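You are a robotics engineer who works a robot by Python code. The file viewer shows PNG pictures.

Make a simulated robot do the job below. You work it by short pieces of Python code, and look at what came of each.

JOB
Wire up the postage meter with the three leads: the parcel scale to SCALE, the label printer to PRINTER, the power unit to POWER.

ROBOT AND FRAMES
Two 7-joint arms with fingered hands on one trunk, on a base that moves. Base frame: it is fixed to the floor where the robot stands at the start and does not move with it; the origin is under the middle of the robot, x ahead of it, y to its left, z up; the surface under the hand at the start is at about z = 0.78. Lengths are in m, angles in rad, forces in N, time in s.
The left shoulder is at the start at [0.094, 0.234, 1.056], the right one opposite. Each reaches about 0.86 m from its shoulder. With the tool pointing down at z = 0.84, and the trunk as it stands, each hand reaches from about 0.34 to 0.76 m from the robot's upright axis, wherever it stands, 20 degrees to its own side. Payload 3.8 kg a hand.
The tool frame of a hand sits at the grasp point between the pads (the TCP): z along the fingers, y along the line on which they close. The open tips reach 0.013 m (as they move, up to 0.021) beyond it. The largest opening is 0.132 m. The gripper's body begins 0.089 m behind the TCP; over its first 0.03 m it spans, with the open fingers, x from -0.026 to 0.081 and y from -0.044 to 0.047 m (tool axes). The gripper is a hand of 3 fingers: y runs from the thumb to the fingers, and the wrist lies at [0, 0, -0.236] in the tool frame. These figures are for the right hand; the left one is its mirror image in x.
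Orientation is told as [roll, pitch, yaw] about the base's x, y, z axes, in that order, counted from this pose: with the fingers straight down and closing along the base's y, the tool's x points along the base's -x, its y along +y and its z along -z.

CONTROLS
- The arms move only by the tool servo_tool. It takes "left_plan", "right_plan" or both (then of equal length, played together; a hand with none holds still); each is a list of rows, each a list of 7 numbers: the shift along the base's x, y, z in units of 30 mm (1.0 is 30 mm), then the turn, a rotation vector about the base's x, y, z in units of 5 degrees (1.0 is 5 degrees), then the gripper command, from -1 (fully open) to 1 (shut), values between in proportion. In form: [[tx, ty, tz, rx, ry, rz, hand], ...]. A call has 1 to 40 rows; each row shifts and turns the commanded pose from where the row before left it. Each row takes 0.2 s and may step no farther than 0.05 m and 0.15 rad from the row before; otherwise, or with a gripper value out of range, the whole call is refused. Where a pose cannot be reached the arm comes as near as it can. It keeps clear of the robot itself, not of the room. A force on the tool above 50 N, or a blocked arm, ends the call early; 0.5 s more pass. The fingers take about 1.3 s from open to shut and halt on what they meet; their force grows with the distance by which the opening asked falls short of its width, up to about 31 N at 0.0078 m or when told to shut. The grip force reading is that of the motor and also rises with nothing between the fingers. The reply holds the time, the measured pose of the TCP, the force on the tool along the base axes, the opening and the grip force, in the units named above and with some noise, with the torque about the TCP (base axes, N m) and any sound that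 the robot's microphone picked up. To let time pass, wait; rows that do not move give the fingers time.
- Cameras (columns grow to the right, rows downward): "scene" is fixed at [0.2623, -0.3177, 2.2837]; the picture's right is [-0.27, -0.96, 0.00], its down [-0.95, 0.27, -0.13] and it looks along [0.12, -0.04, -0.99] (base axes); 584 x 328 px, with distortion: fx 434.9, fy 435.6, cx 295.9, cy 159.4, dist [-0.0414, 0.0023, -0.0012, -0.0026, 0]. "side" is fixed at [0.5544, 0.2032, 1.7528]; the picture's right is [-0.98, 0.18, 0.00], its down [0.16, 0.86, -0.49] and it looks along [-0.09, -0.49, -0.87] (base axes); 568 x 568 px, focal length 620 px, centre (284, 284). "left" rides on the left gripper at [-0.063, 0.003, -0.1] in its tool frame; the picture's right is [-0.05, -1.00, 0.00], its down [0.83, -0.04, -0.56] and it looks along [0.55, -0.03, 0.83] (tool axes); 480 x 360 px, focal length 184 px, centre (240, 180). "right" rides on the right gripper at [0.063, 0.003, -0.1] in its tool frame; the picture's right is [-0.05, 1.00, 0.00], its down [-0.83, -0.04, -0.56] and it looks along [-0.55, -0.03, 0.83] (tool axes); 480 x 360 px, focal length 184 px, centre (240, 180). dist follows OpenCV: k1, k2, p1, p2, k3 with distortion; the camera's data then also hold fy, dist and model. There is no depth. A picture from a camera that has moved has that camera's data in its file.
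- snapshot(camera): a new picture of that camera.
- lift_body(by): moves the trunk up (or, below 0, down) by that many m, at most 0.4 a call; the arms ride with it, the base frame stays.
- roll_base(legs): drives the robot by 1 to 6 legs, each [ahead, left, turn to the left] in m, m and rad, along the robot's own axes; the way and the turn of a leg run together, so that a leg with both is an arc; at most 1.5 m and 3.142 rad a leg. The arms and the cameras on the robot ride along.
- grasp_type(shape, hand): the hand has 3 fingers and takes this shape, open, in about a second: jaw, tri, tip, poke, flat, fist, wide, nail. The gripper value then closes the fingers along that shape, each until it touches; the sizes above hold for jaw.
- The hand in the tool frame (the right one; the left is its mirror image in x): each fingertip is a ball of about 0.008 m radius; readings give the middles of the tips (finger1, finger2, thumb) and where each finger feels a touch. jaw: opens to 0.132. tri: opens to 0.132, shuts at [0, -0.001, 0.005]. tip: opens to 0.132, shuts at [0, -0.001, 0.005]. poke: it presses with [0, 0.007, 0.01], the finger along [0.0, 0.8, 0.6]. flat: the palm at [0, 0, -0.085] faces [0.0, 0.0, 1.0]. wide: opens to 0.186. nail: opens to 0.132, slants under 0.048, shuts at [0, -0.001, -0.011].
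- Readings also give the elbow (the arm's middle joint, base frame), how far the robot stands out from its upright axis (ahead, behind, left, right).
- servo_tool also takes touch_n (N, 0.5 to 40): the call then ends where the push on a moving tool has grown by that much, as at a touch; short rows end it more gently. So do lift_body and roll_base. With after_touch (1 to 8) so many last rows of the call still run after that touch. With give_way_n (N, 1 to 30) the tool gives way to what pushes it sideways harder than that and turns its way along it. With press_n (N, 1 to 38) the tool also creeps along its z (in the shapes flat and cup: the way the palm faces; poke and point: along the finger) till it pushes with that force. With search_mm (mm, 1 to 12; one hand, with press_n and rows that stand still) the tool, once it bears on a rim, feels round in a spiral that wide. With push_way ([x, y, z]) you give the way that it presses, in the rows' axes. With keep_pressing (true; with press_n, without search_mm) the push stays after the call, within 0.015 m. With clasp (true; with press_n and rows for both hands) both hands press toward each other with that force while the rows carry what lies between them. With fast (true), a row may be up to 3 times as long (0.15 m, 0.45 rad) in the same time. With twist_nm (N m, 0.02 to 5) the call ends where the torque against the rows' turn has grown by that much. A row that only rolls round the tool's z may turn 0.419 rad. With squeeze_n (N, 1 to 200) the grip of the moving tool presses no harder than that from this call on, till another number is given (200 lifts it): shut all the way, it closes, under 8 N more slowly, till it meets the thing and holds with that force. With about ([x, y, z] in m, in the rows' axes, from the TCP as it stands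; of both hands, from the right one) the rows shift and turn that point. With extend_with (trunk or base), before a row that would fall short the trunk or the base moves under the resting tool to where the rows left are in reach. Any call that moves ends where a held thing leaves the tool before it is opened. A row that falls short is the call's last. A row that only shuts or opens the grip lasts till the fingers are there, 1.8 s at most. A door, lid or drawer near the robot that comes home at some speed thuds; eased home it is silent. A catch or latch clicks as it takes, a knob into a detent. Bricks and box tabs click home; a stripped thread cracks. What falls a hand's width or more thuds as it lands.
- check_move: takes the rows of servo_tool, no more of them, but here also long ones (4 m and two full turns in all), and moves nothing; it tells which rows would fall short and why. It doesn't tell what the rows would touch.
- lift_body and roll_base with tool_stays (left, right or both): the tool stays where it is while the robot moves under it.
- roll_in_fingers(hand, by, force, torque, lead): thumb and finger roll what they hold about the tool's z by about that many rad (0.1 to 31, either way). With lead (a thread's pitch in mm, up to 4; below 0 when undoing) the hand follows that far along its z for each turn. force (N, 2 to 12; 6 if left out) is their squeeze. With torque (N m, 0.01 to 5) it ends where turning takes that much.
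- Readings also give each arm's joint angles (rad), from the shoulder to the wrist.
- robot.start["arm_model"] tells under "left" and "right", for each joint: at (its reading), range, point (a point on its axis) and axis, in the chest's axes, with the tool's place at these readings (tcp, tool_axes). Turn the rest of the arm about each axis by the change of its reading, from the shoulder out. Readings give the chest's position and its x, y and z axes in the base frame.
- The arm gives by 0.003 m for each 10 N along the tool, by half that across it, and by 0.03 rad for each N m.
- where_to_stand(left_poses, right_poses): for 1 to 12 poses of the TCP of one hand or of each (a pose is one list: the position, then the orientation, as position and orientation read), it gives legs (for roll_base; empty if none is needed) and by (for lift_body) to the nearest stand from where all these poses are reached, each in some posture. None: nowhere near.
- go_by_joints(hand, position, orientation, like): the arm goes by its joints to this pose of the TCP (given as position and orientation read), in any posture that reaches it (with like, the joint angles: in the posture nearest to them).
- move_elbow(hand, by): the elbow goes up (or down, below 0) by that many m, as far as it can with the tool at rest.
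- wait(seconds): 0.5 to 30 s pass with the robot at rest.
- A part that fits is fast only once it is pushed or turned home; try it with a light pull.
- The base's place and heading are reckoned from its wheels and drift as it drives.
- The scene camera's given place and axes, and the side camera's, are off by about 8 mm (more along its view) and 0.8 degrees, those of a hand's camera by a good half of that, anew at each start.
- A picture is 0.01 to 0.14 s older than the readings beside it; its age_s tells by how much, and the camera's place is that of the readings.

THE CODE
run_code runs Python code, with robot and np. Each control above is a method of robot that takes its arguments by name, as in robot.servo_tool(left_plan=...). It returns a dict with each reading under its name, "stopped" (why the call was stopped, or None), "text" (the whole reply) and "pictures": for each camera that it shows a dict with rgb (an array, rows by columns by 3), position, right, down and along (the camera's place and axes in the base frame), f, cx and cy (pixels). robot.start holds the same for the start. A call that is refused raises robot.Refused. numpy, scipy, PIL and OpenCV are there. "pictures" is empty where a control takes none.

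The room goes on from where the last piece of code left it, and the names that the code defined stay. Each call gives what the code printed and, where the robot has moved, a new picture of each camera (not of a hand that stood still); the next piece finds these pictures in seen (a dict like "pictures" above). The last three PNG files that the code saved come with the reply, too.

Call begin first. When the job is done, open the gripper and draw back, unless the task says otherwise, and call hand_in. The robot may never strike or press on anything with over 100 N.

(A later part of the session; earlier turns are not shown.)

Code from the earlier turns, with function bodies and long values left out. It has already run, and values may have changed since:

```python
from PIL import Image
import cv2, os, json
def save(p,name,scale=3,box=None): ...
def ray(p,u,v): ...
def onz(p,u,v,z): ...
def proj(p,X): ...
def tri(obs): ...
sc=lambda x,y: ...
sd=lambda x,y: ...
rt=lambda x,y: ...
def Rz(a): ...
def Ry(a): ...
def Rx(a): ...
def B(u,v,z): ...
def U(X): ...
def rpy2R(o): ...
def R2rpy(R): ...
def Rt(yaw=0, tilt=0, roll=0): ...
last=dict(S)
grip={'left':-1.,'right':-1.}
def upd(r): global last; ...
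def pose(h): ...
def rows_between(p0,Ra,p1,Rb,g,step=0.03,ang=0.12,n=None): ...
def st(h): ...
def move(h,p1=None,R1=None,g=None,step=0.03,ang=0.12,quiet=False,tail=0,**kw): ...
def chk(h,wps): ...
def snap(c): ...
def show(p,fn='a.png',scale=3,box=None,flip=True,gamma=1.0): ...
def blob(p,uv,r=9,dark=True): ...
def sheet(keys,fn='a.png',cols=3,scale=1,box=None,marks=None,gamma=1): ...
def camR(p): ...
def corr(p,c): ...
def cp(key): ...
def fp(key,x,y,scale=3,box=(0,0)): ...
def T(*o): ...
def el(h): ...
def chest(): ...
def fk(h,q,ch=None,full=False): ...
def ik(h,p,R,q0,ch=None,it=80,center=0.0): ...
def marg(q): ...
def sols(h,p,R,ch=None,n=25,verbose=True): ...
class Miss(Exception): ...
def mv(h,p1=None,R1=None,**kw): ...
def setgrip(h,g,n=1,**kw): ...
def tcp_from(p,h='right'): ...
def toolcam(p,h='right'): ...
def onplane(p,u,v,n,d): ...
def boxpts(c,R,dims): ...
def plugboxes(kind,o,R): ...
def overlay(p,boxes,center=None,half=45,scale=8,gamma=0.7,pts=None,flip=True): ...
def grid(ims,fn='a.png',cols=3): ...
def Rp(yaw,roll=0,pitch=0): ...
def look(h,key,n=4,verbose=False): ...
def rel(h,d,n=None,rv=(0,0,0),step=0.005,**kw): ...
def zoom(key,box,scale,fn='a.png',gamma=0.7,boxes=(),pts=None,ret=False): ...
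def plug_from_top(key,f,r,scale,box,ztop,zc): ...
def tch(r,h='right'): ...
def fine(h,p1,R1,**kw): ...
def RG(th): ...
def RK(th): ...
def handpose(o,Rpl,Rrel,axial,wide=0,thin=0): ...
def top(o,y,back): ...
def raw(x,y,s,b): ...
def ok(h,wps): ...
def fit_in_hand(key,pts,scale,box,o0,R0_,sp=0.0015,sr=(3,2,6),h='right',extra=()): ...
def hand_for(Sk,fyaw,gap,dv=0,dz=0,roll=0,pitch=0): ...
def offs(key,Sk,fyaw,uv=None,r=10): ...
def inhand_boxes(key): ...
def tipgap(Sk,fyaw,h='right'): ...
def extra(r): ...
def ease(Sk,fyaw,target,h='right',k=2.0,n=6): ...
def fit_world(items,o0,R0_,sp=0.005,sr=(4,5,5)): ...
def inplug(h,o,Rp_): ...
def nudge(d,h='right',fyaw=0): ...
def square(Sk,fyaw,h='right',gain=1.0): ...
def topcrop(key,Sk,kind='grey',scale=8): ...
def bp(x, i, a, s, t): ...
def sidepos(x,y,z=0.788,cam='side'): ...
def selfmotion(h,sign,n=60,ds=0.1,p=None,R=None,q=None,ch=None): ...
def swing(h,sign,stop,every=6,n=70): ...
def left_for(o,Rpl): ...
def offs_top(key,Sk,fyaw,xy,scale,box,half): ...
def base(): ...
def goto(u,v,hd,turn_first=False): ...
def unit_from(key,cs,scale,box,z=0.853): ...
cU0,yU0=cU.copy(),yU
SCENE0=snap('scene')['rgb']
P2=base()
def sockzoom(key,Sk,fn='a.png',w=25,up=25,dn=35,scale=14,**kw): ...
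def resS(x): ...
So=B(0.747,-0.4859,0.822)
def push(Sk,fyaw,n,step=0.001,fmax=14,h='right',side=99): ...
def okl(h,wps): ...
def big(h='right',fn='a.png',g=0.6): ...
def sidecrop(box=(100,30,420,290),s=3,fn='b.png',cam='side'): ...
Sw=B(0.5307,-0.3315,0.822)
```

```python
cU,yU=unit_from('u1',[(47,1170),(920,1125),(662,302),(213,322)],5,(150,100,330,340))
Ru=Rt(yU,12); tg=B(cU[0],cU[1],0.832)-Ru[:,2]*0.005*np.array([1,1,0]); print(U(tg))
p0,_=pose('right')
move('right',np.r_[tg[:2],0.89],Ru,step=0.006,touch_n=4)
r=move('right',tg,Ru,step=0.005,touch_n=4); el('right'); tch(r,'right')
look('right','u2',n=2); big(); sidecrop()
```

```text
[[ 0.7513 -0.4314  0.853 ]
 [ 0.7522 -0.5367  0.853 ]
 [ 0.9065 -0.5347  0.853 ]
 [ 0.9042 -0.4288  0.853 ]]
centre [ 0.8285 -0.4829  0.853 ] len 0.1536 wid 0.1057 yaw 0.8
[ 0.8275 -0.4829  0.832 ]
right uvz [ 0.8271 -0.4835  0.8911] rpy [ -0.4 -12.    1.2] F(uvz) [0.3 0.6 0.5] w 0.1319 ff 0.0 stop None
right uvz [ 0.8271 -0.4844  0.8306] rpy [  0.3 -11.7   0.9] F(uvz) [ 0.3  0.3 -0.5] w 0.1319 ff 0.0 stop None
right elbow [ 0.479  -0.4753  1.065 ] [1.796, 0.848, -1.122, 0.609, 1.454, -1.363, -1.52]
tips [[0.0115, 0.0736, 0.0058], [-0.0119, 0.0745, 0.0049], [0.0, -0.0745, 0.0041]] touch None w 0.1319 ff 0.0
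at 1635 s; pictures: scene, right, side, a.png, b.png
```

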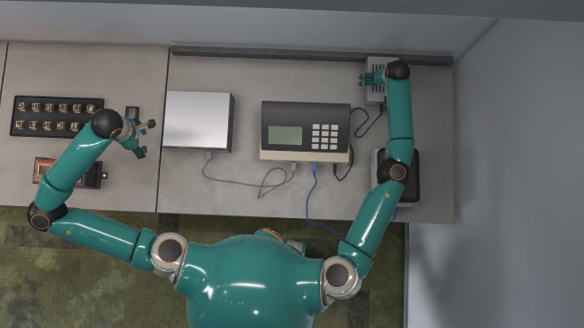

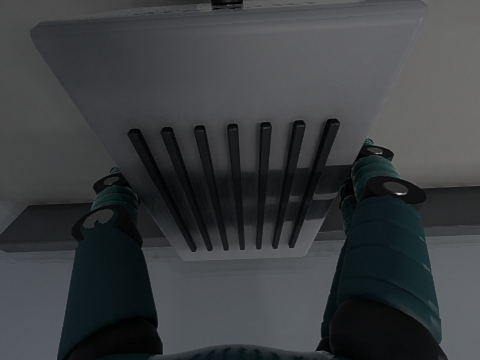

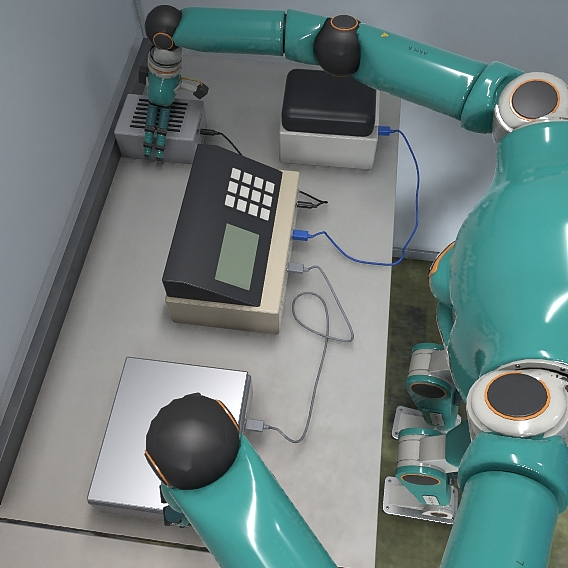

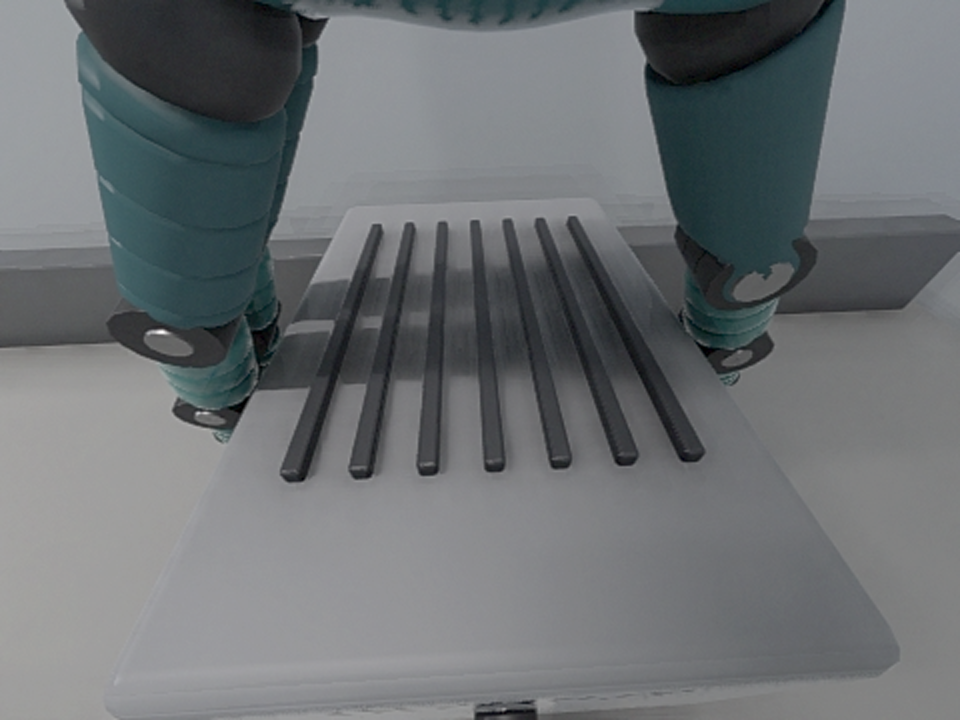

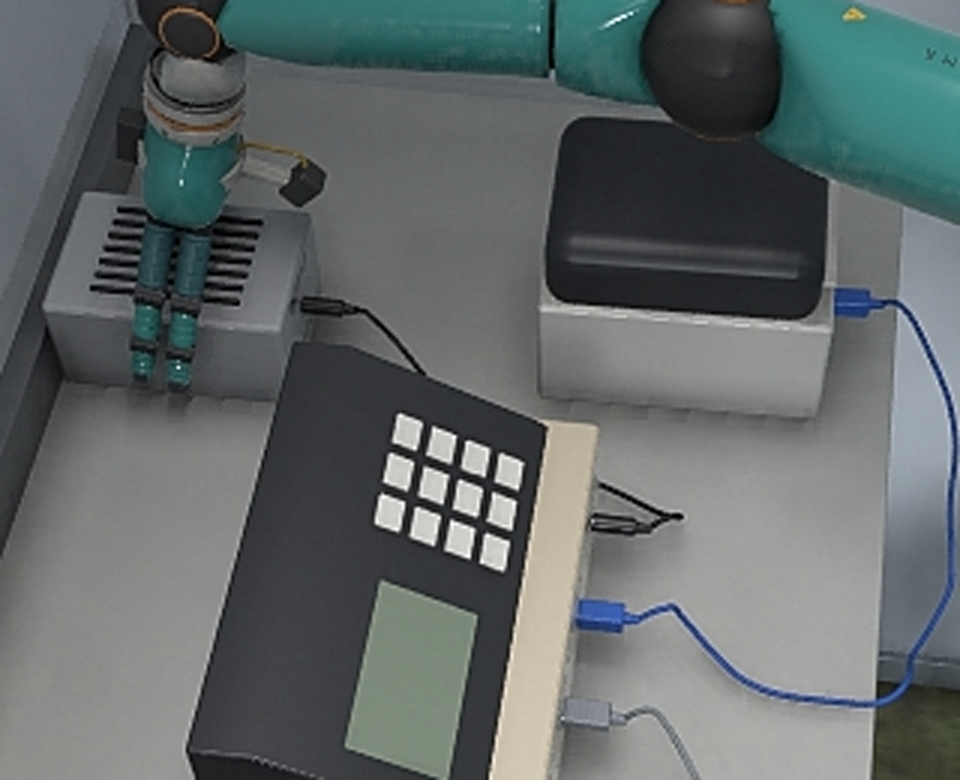

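```python
r=setgrip('right',-0.62,4,squeeze_n=30); st('right'); tch(r,'right')
r=setgrip('right',0.0,6,squeeze_n=30); st('right'); tch(r,'right')
for i in range(5):
    r=rel('right',(-0.0008,0,0.003),step=0.002); st('right')
    if r['stopped']: break
r=upd(robot.wait(seconds=0.6)); st('right'); print(last['right_wrist_torque']); tch(r,'right'); extra(r); sidecrop()
```

```text
right uvz [ 0.8281 -0.4857  0.8311] rpy [  0.6 -11.7   0.9] F(uvz) [ 0.4 -2.1 -0.1] w 0.1085 ff 8.1 stop None
tips [[0.0113, 0.0618, 0.0062], [-0.0122, 0.0604, 0.0063], [-0.0002, -0.061, 0.0051]] touch [[0.0118, 0.0546, 0.0058], [-0.0114, 0.0551, 0.0059], [-0.0001, -0.0549, 0.0035]] w 0.1085 ff 8.1
right uvz [ 0.8281 -0.486   0.831 ] rpy [  0.7 -11.7   0.9] F(uvz) [ 1.3 -1.8 -0.3] w 0.1054 ff 30.3 stop None
tips [[0.0127, 0.0608, 0.0062], [-0.0122, 0.0604, 0.0063], [0.0, -0.06, 0.004]] touch [[0.0121, 0.0567, 0.0062], [-0.0111, 0.056, 0.0057], [-0.0002, -0.0542, 0.0042]] w 0.1054 ff 30.3
right uvz [ 0.828  -0.4859  0.8311] rpy [  0.6 -11.8   0.8] F(uvz) [ 4.8 -2.4 -4.1] w 0.1054 ff 29.9 stop None
right uvz [ 0.8264 -0.485   0.8305] rpy [  0.6 -11.7   0.7] F(uvz) [ 4.5 -2.5 -9.5] w 0.1053 ff 29.9 stop None
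right uvz [ 0.8258 -0.4846  0.8307] rpy [  0.6 -11.6   0.8] F(uvz) [  3.1  -1.4 -12. ] w 0.1053 ff 30.3 stop None
right uvz [ 0.8259 -0.4847  0.8353] rpy [  0.3 -11.6   0.9] F(uvz) [  0.7  -0.8 -19.3] w 0.1053 ff 30.6 stop None
right uvz [ 0.8235 -0.4833  0.8466] rpy [  0.3 -11.6   0.9] F(uvz) [  0.   -0.4 -20.1] w 0.1053 ff 29.9 stop None
right uvz [ 0.8236 -0.4831  0.8467] rpy [  0.3 -11.6   0.9] F(uvz) [ -0.2   0.7 -20.9] w 0.1053 ff 29.8 stop None
[-0.02, -0.02, 0.0]
tips [[0.0127, 0.0608, 0.0062], [-0.0123, 0.0612, 0.0071], [0.0, -0.06, 0.004]] touch [[0.012, 0.0554, 0.0059], [-0.0107, 0.0562, 0.006], [-0.0005, -0.0542, 0.0033]] w 0.1053 ff 29.8
  >> ['stops so far: 1']
at 1643 s; pictures: scene, right, side, b.png
```

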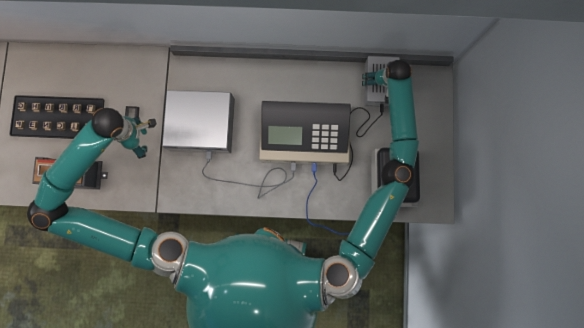

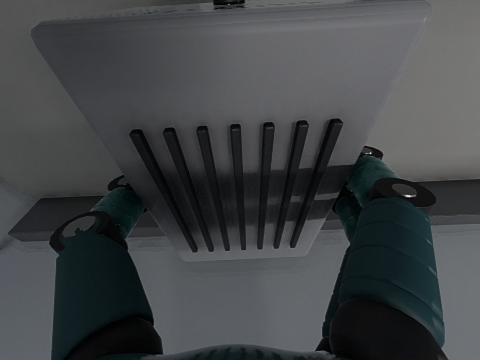

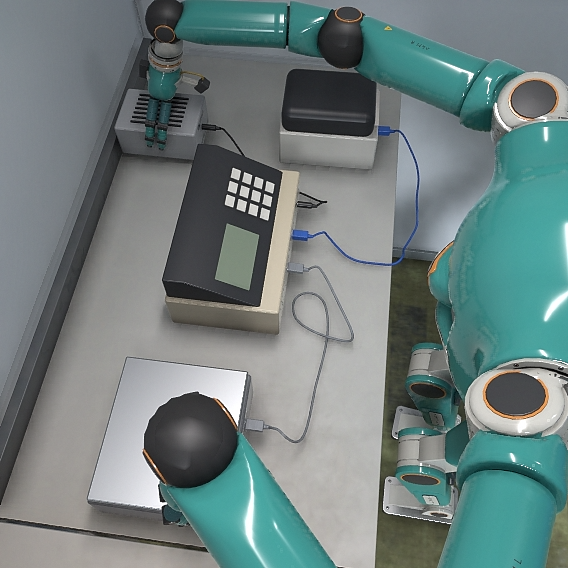

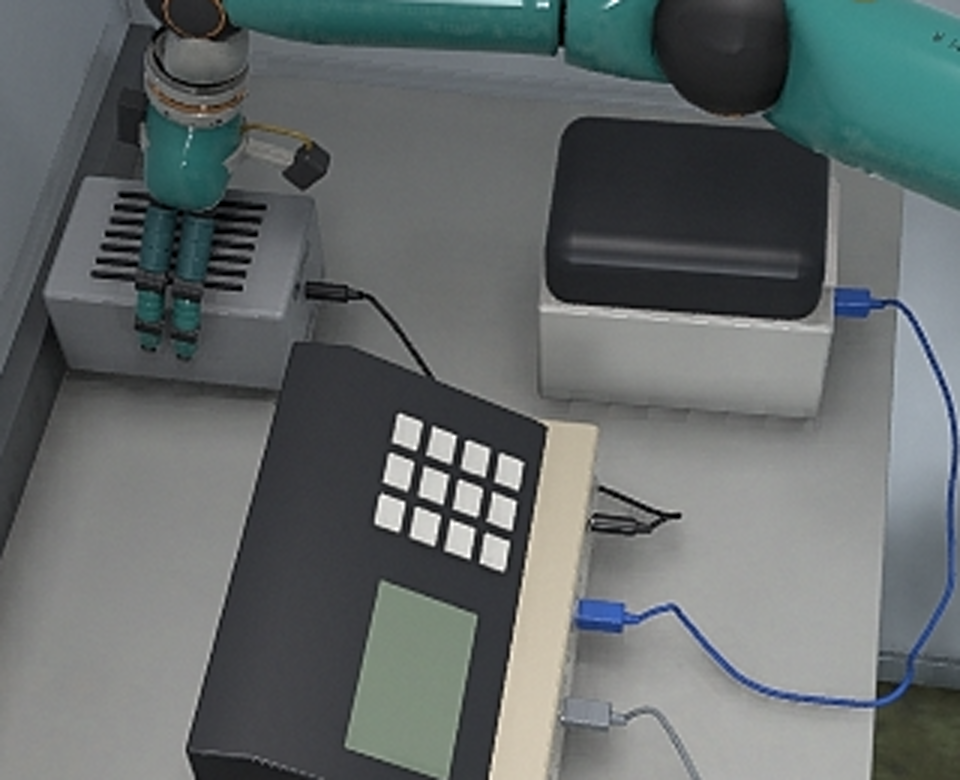

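```python
r=rel('right',(-0.022,-0.004,-0.005),step=0.004); st('right')
r=rel('right',(-0.025,-0.066,0),rv=(0,0,11.4),step=0.005); st('right'); el('right'); tch(r,'right'); extra(r)
sidecrop(box=(100,10,420,270))
```

```text
right uvz [ 0.8015 -0.4886  0.8407] rpy [  0.3 -11.7   0.9] F(uvz) [ -0.2  -1.1 -19.4] w 0.1053 ff 30.0 stop None
right uvz [ 0.7776 -0.5549  0.8427] rpy [  0.4 -11.5  11.9] F(uvz) [ -0.6  -0.3 -19.3] w 0.1053 ff 30.1 stop None
right elbow [ 0.4308 -0.552   1.0689] [1.676, 1.107, -1.035, 0.874, 1.515, -1.407, -1.724]
tips [[0.0127, 0.0608, 0.0062], [-0.0123, 0.0612, 0.0071], [0.0, -0.06, 0.004]] touch [[0.0119, 0.0567, 0.0055], [-0.0104, 0.0561, 0.006], [0.0001, -0.0547, 0.0039]] w 0.1053 ff 30.1
  >> ['stops so far: 1']
at 1648 s; pictures: scene, right, side, b.png
```

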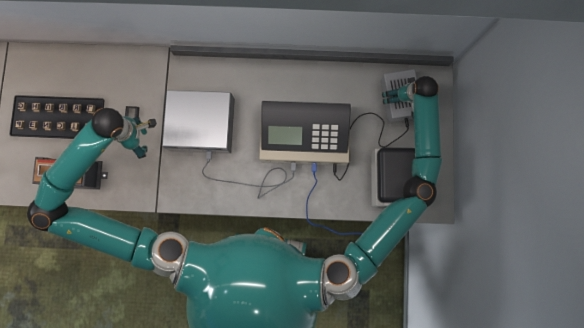

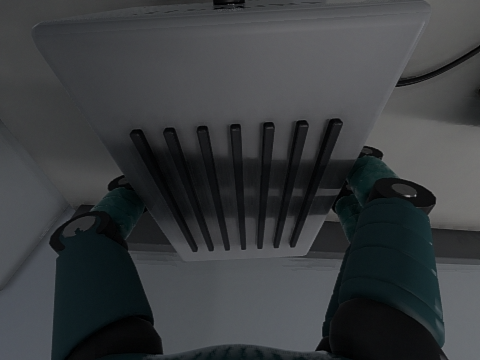

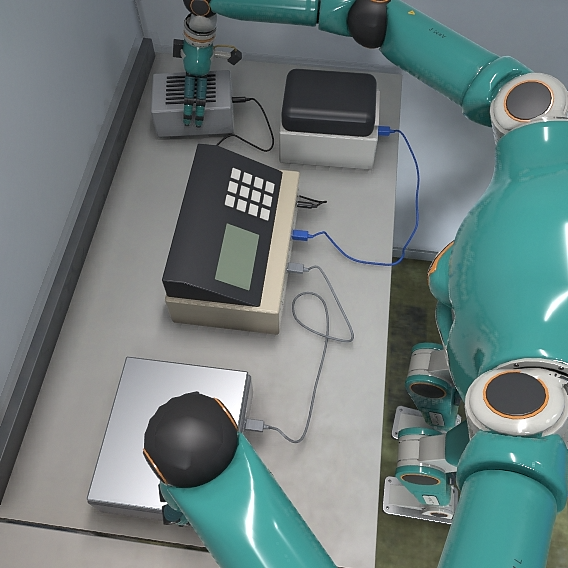

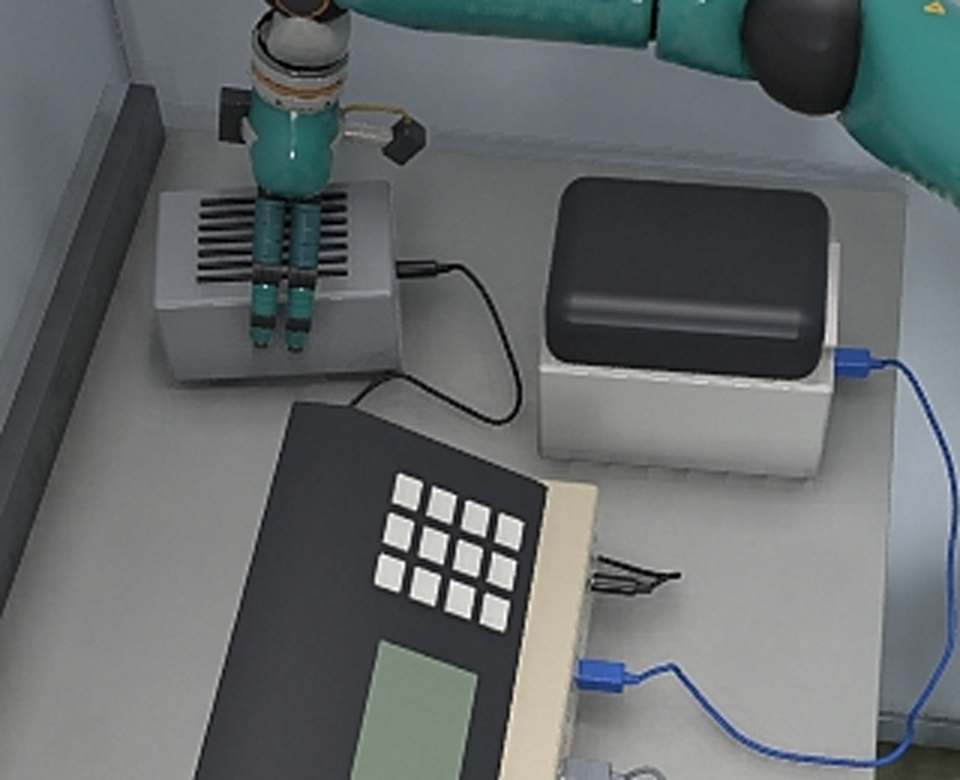

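```python
r=rel('right',(-0.041,-0.001,-0.003),step=0.004); st('right'); el('right'); extra(r)
big(); sidecrop(box=(140,30,340,200),s=5)
a=snap('scene')['rgb'][60:180,330:450]; b=SCENE0['rgb'][60:180,330:450] if isinstance(SCENE0,dict) else SCENE0[60:180,330:450]
Image.fromarray(cv2.resize(np.hstack([a,b]),None,fx=6,fy=6,interpolation=cv2.INTER_CUBIC)).save('c.png')
```

```text
right uvz [ 0.7363 -0.556   0.838 ] rpy [  0.4 -11.5  11.9] F(uvz) [  0.5   0.4 -19.4] w 0.1053 ff 30.5 stop None
right elbow [ 0.3907 -0.591   1.0702] [1.59, 1.274, -1.031, 1.175, 1.555, -1.374, -1.592]
  >> ['stops so far: 1']
at 1651 s; pictures: scene, right, side, a.png, b.png, c.png
```

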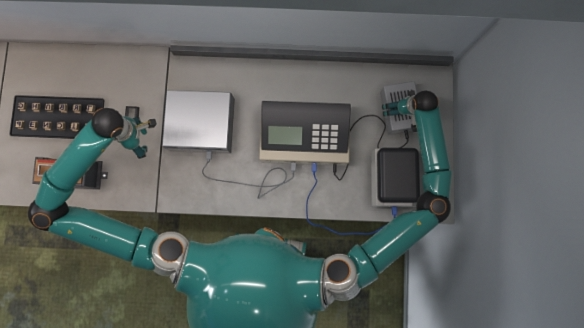

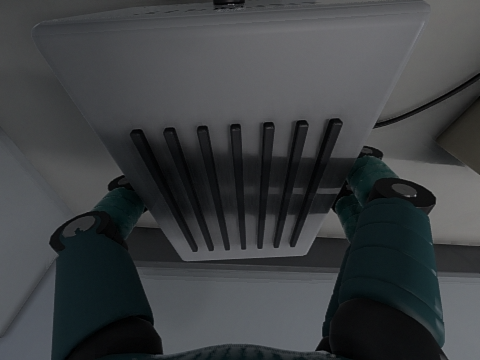

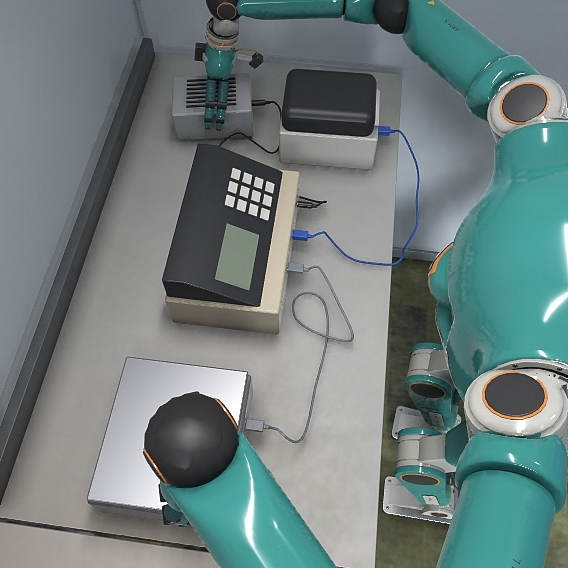

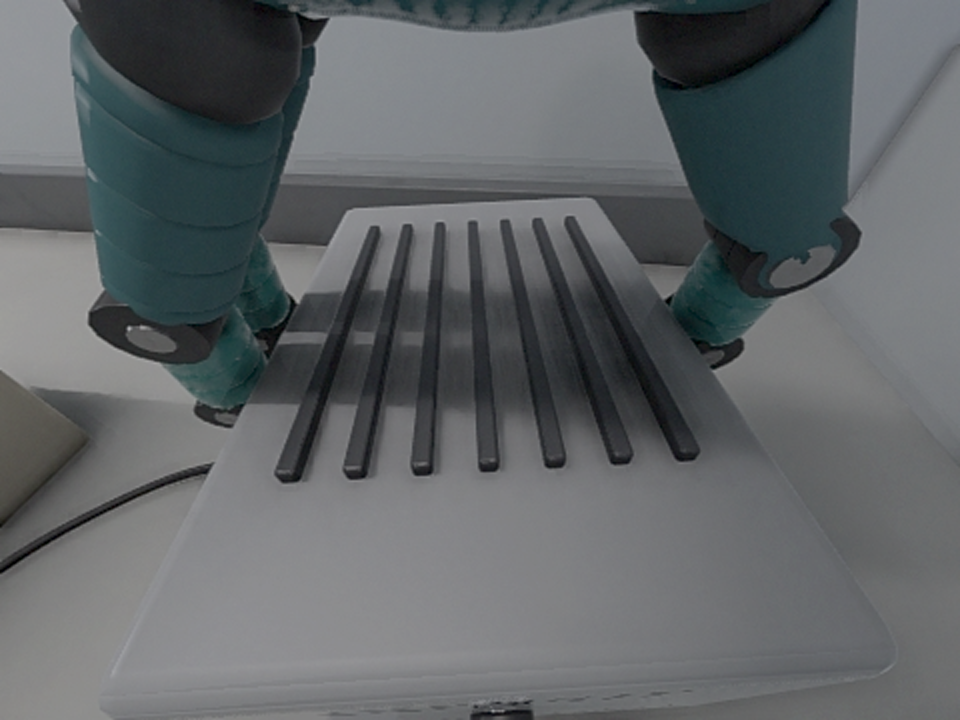

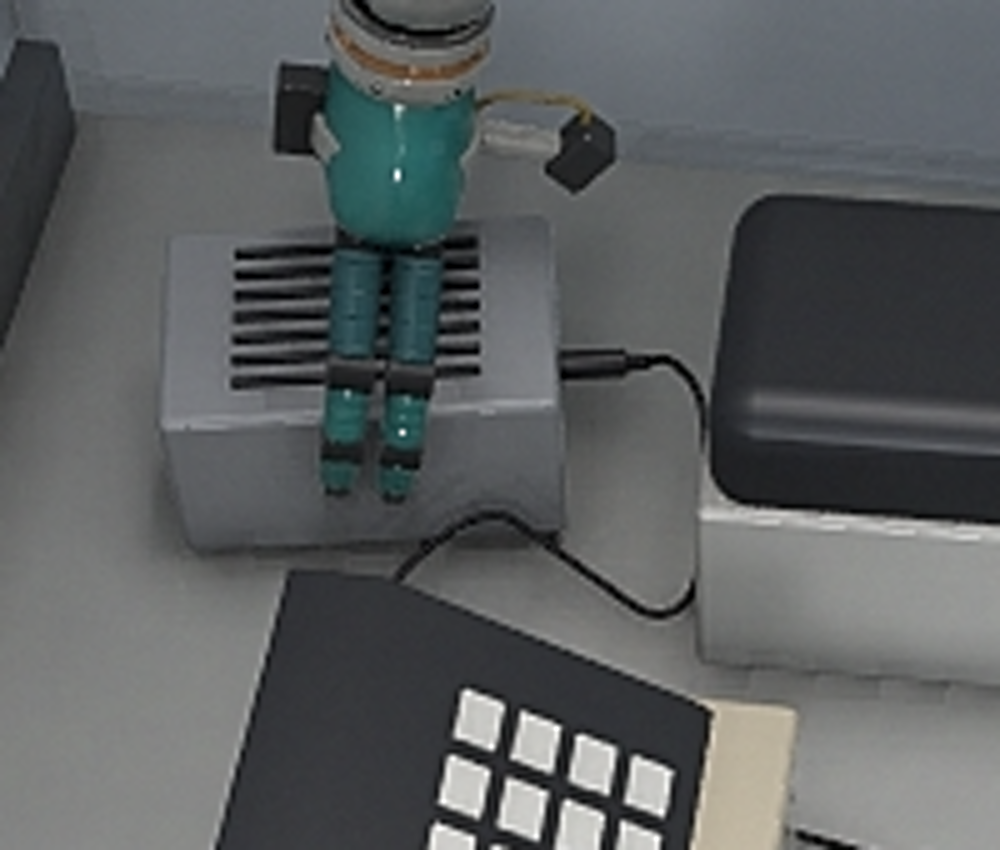

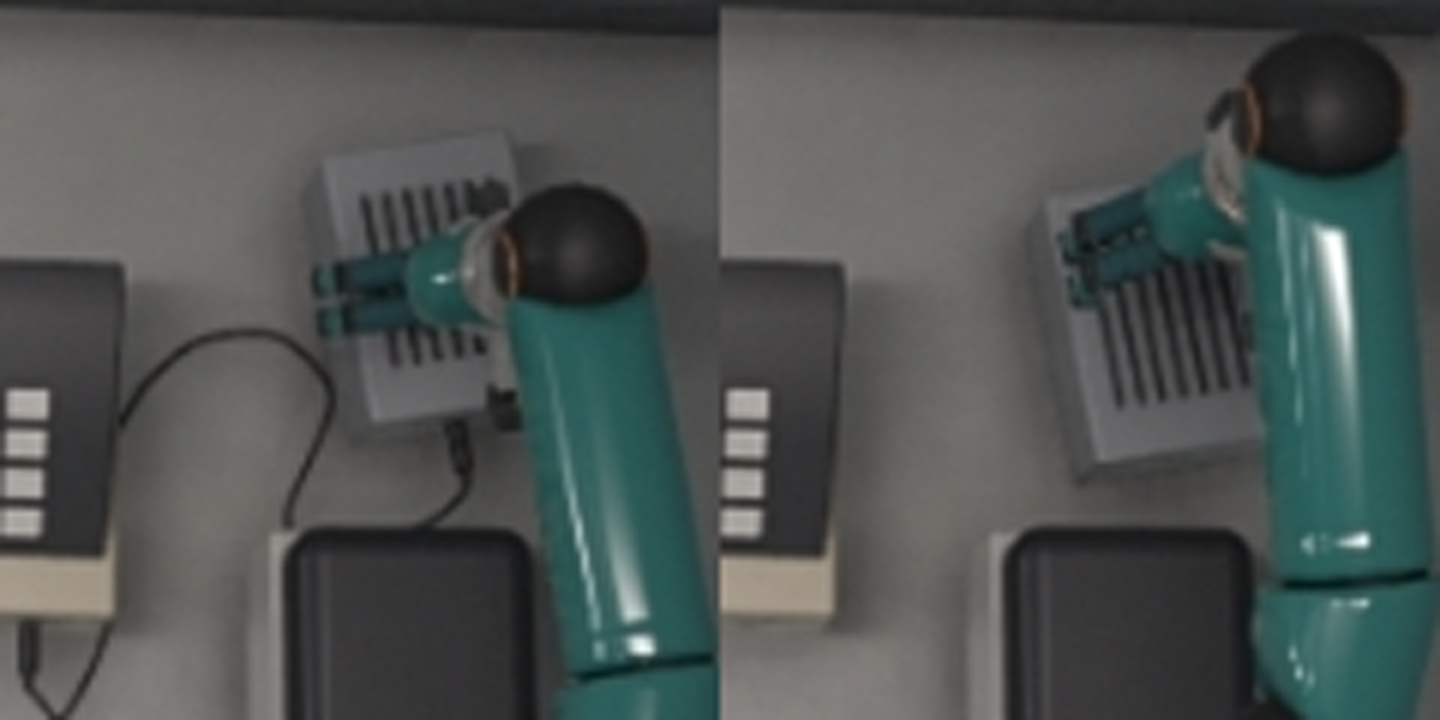

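```python
for i in range(16):
    r=rel('right',(0,0,-0.0015)); r=upd(robot.wait(seconds=0.5)); F=last['right_ft_force']; st('right')
    if F[2]>-3: break
extra(r)
```

```text
right uvz [ 0.7362 -0.5545  0.8371] rpy [  0.5 -11.5  11.8] F(uvz) [ -0.1   0.1 -19.1] w 0.1053 ff 30.0 stop None
right uvz [ 0.7344 -0.5558  0.8353] rpy [  0.3 -11.7  11.9] F(uvz) [ -0.3   1.  -19.2] w 0.1053 ff 30.0 stop None
right uvz [ 0.735  -0.5548  0.8348] rpy [  0.3 -11.7  11.9] F(uvz) [ -0.7   0.5 -19.2] w 0.1053 ff 30.2 stop None
right uvz [ 0.7351 -0.5541  0.8327] rpy [  0.3 -11.7  11.9] F(uvz) [  0.1   0.6 -19.9] w 0.1053 ff 29.9 stop None
right uvz [ 0.7353 -0.5545  0.832 ] rpy [  0.4 -11.7  11.9] F(uvz) [  0.8  -0.1 -18.9] w 0.1053 ff 29.5 stop None
right uvz [ 0.7354 -0.5548  0.8317] rpy [  0.6 -11.7  11.9] F(uvz) [  0.3  -0.6 -16. ] w 0.1049 ff 29.9 stop None
right uvz [ 0.7362 -0.5564  0.8298] rpy [  0.8 -11.7  11.9] F(uvz) [  0.4  -1.  -11.8] w 0.1049 ff 29.5 stop None
right uvz [ 0.7362 -0.5564  0.8297] rpy [  0.8 -11.9  11.9] F(uvz) [  0.1  -2.4 -10. ] w 0.1049 ff 29.9 stop None
right uvz [ 0.7362 -0.5564  0.8296] rpy [  0.8 -12.   11.8] F(uvz) [ 1.1 -2.7 -6.1] w 0.1049 ff 30.0 stop None
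right uvz [ 0.7362 -0.5564  0.8295] rpy [  0.6 -12.   11.8] F(uvz) [-0.6 -3.3 -4.1] w 0.1049 ff 30.4 stop None
right uvz [ 0.7363 -0.5564  0.8294] rpy [  0.6 -12.1  11.8] F(uvz) [-0.2 -2.8 -0.8] w 0.1048 ff 30.3 stop None
  >> ['stops so far: 1']
at 1662 s; pictures: scene, right, side
```

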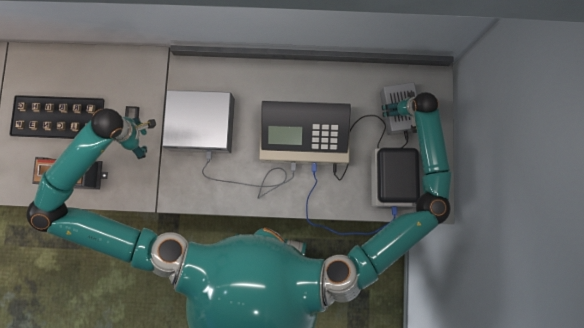

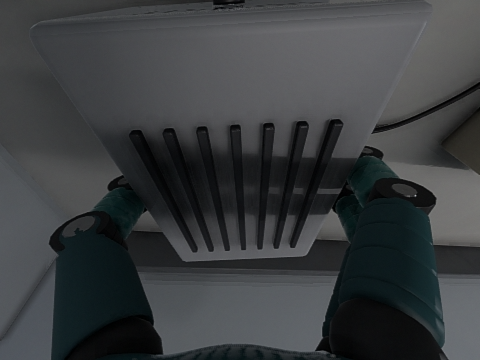

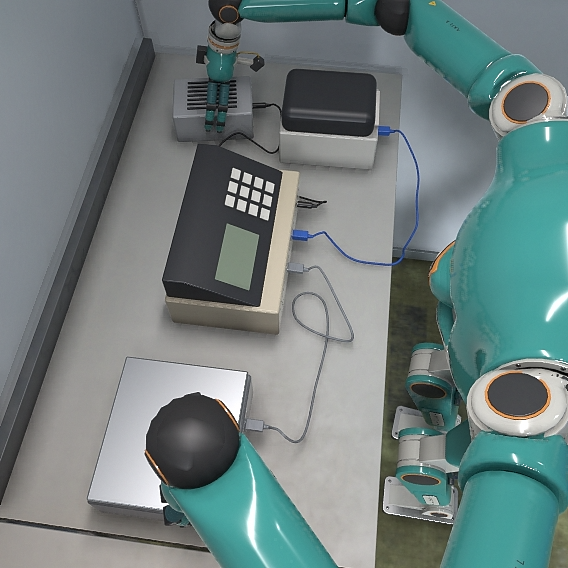

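```python
r=setgrip('right',-0.6,4); r=setgrip('right',-0.97,5); st('right'); tch(r,'right')
r=rel('right',(0,0,0.075),step=0.006,touch_n=4); st('right'); extra(r)
assert not r['stopped']
r=move('right',B(0.722,-0.559,0.92),Rt(12,0),step=0.006,ang=0.04,touch_n=4); el('right')
look('right','u3',n=5); print(U(cp('u3')['position']))
zoom('u3',(130,100,350,360),4,'a.png',gamma=0.65)
zoom('u3',(205,270,285,350),10,'b.png',gamma=0.6)
```

```text
right uvz [ 0.7355 -0.5552  0.831 ] rpy [  0.2 -12.   11.9] F(uvz) [-0.   1.4  0.6] w 0.131 ff 0.0 stop None
tips [[0.0125, 0.0726, 0.006], [-0.0119, 0.0728, 0.005], [0.0003, -0.0742, 0.0037]] touch None w 0.131 ff 0.0
right uvz [ 0.735  -0.5556  0.8968] rpy [  0.3 -12.   12. ] F(uvz) [0.6 0.5 0. ] w 0.131 ff 0.0 stop None
  >> ['stops so far: 1']
right uvz [ 0.7228 -0.5588  0.9204] rpy [-0.2  0.3 12.2] F(uvz) [ 0.4 -0.3  0.4] w 0.131 ff 0.0 stop None
right elbow [ 0.4291 -0.5552  1.1094] [1.813, 1.157, -1.051, 0.913, 1.506, -1.747, -1.695]
[ 0.6602 -0.567   1.0221]
at 1675 s; pictures: scene, right, side, a.png, b.png
```

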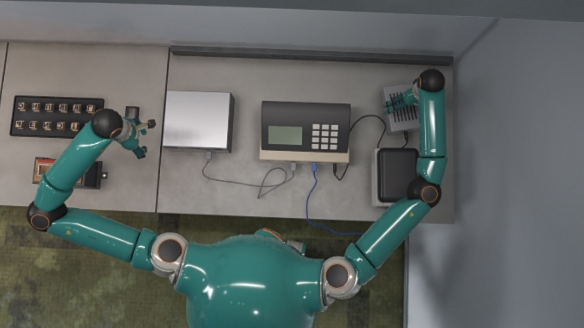

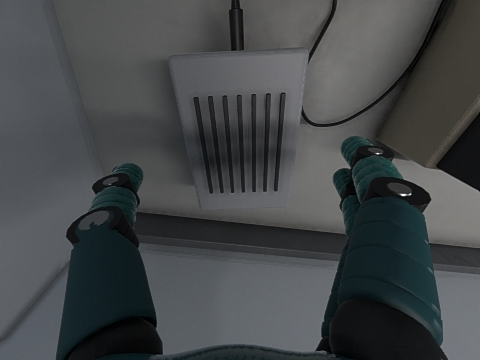

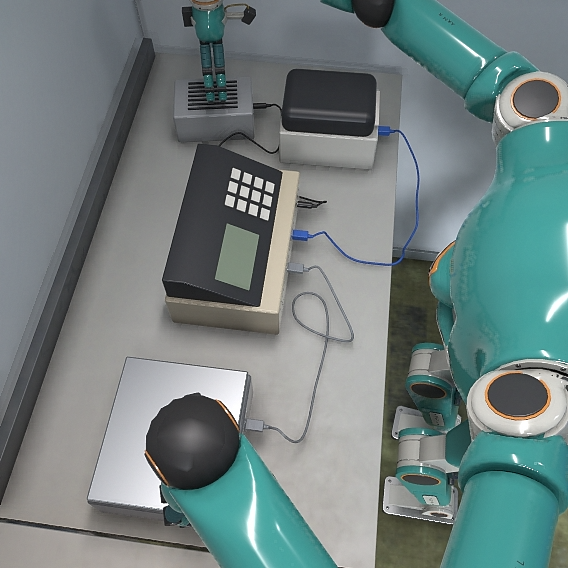

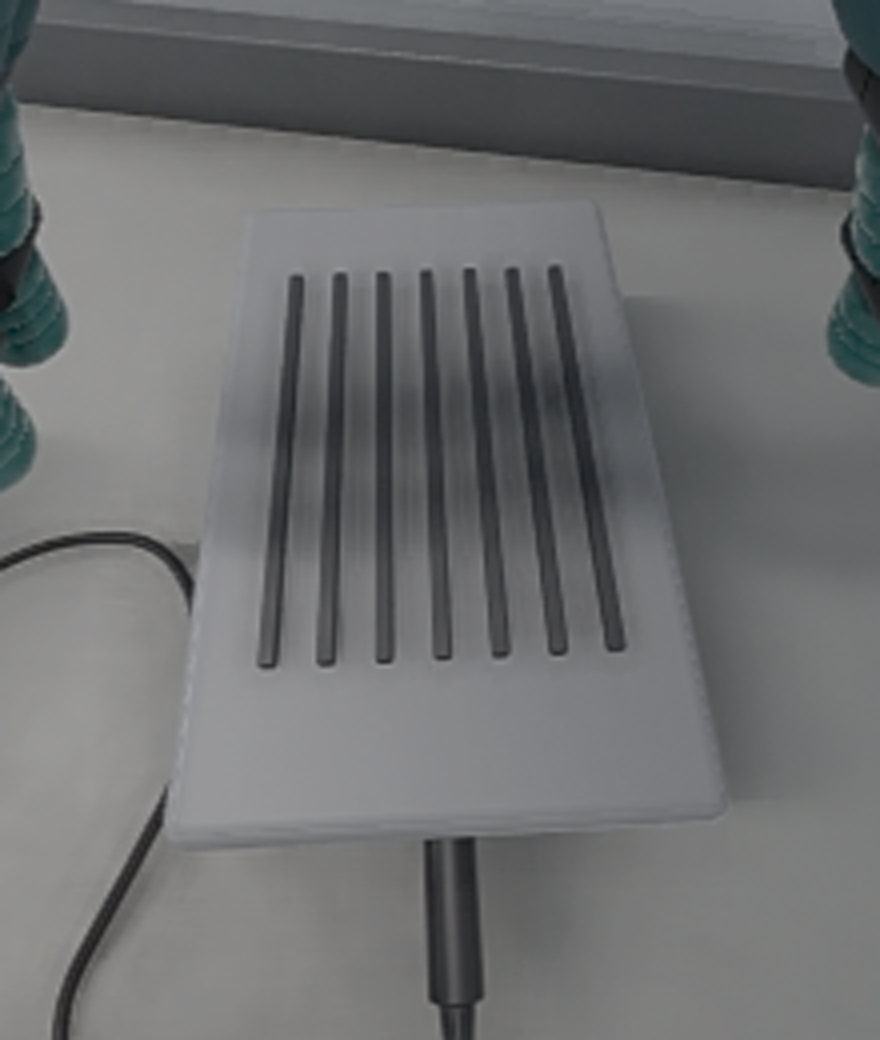

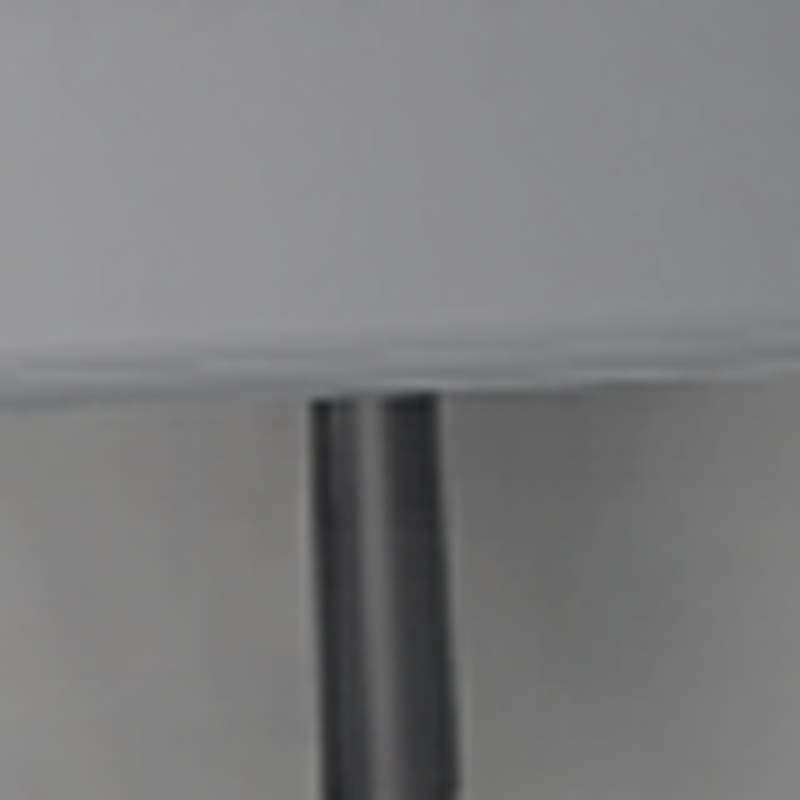

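```python
c,y=unit_from('u3',[(166,842),(729,812),(598,200),(247,210)],4,(130,100,350,360)); print('off from first place mm',((c-cU0)*1000).round(0),'deg',round(y-yU0,1))
mv('right',B(0.71,-0.54,1.0),Rt(8))
mv('right',B(0.60,-0.33,1.0),Rt(2)); el('right')
r=move('right',B(0.588,-0.29,0.965),Rt(1),step=0.008,touch_n=3); el('right')
look('right','v2',n=5); p=cp('v2'); print(U(p['position']))
c=np.array([480,360])-proj(p,Sw)[0]; x0,y0=int(c[0])-140,int(c[1])-25
zoom('v2',(x0,y0,x0+190,min(y0+85,360)),8,'a.png',gamma=0.6)
```

```text
[[ 0.6458 -0.5173  0.853 ]
 [ 0.6677 -0.6217  0.853 ]
 [ 0.821  -0.5899  0.853 ]
 [ 0.7996 -0.4846  0.853 ]]
centre [ 0.7335 -0.5534  0.853 ] len 0.1569 wid 0.107 yaw 11.8
off from first place mm [15.  4.  0.] deg -0.6
right uvz [ 0.7098 -0.5415  1.0019] rpy [ 0.1 -0.1  8.3] F(uvz) [ 1.   0.4 -1.2] w 0.131 ff 0.0 stop None
right uvz [ 0.6008 -0.3296  0.9987] rpy [ 0.  -0.1  2. ] F(uvz) [0.3 0.7 0. ] w 0.131 ff 0.0 stop None
right elbow [ 0.4224 -0.5532  1.152 ] [1.97, 1.203, -1.045, 1.782, 1.805, -1.826, -0.607]
right uvz [ 0.587  -0.2906  0.9642] rpy [-0.1 -0.1  0.9] F(uvz) [-0.   1.4 -0.4] w 0.131 ff 0.1 stop None
right elbow [ 0.4384 -0.5408  1.1374] [1.932, 1.134, -1.066, 1.873, 1.766, -1.763, -0.459]
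[ 0.5235 -0.2866  1.0652]
at 1683 s; pictures: scene, right, side, a.png
```

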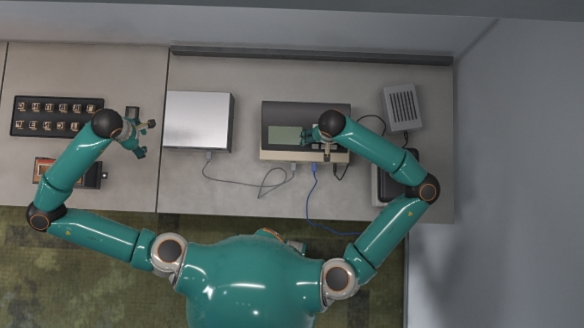

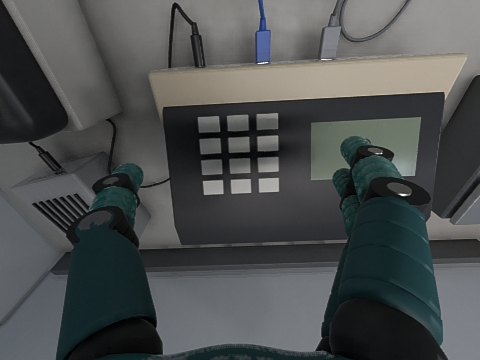

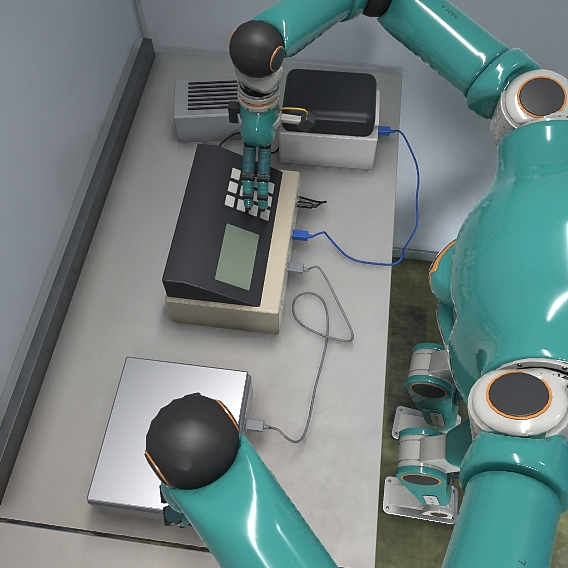

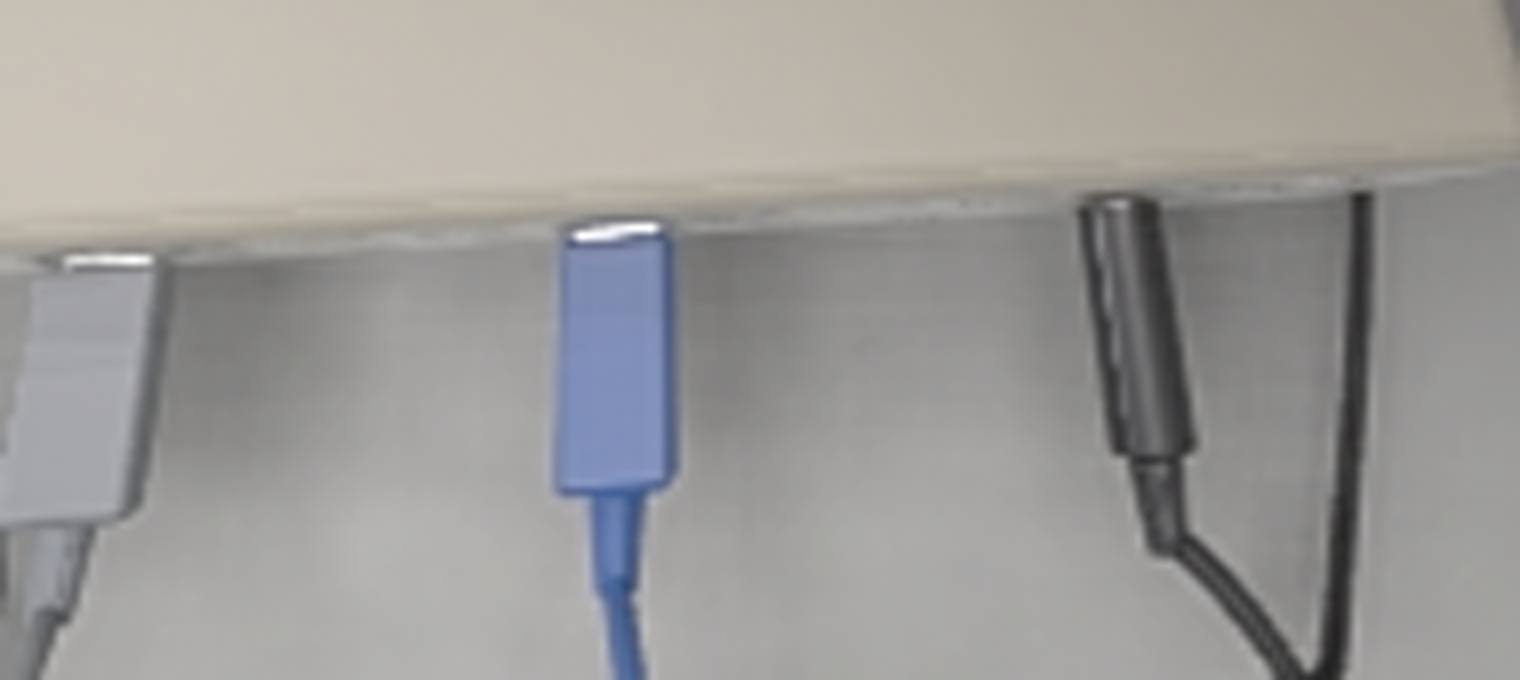

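```python
mv('right',B(0.58,-0.30,1.02),Rt(1,8))
mv('right',B(0.52,-0.32,1.05),Rt(1,15)); el('right')
r=setgrip('left',-1,6); st('left')
r=upd(robot.roll_base(legs=[[-0.13,0.02,0]])); extra(r); print(base(),r['stopped']); st('right'); st('left'); el('right'); el('left')
r=upd(robot.wait(seconds=3)); extra(r)
s0=robot.start['pictures']['scene']['rgb']; s1=snap('scene')['rgb']
Image.fromarray(cv2.resize(np.vstack([s0[40:250,0:480],s1[40:250,0:480]]),None,fx=3,fy=3,interpolation=cv2.INTER_CUBIC)).save('a.png')
d0=robot.start['pictures']['side']['rgb']; d1=snap('side')['rgb']
Image.fromarray(cv2.resize(np.hstack([d0[40:540,70:440],d1[40:540,70:440]]),None,fx=2.2,fy=2.2,interpolation=cv2.INTER_CUBIC)).save('b.png')
```

```text
right uvz [ 0.5813 -0.2983  1.0208] rpy [-0.1 -7.9  1. ] F(uvz) [ 0.5  0.1 -0.2] w 0.131 ff 0.1 stop None
right uvz [ 0.5191 -0.3224  1.0488] rpy [  0.3 -15.    0.9] F(uvz) [-0.7 -0.5  0.4] w 0.131 ff 0.1 stop None
right elbow [ 0.3689 -0.5913  1.1755] [2.051, 1.414, -0.853, 2.222, 1.883, -1.789, -0.314]
left uvz [0.5454 0.2542 1.0392] rpy [  0.3   0.3 -69.7] F(uvz) [0.7 0.8 0. ] w 0.1318 ff 0.2 stop None
  >> ['stops so far: 1']
(np.float64(-0.0023156191904874822), np.float64(-0.06341953884856501), np.float64(-4.631832907667519)) None
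right uvz [ 0.3926 -0.2909  1.0485] rpy [  0.2 -15.    1. ] F(uvz) [-0.1 -0.7  0.8] w 0.131 ff 0.1 stop None
left uvz [0.4186 0.2814 1.0403] rpy [  0.3   0.3 -69.5] F(uvz) [0.8 0.2 0.4] w 0.1318 ff 0.0 stop None
right elbow [ 0.2435 -0.5598  1.1757] [2.051, 1.412, -0.853, 2.22, 1.881, -1.789, -0.314]
left elbow [0.198  0.4575 1.1738] [1.695, 1.857, -0.733, 1.97, -1.133, 1.883, -2.021]
  >> ['stops so far: 1']
at 1692 s; pictures: scene, right, left, side, a.png, b.png
```

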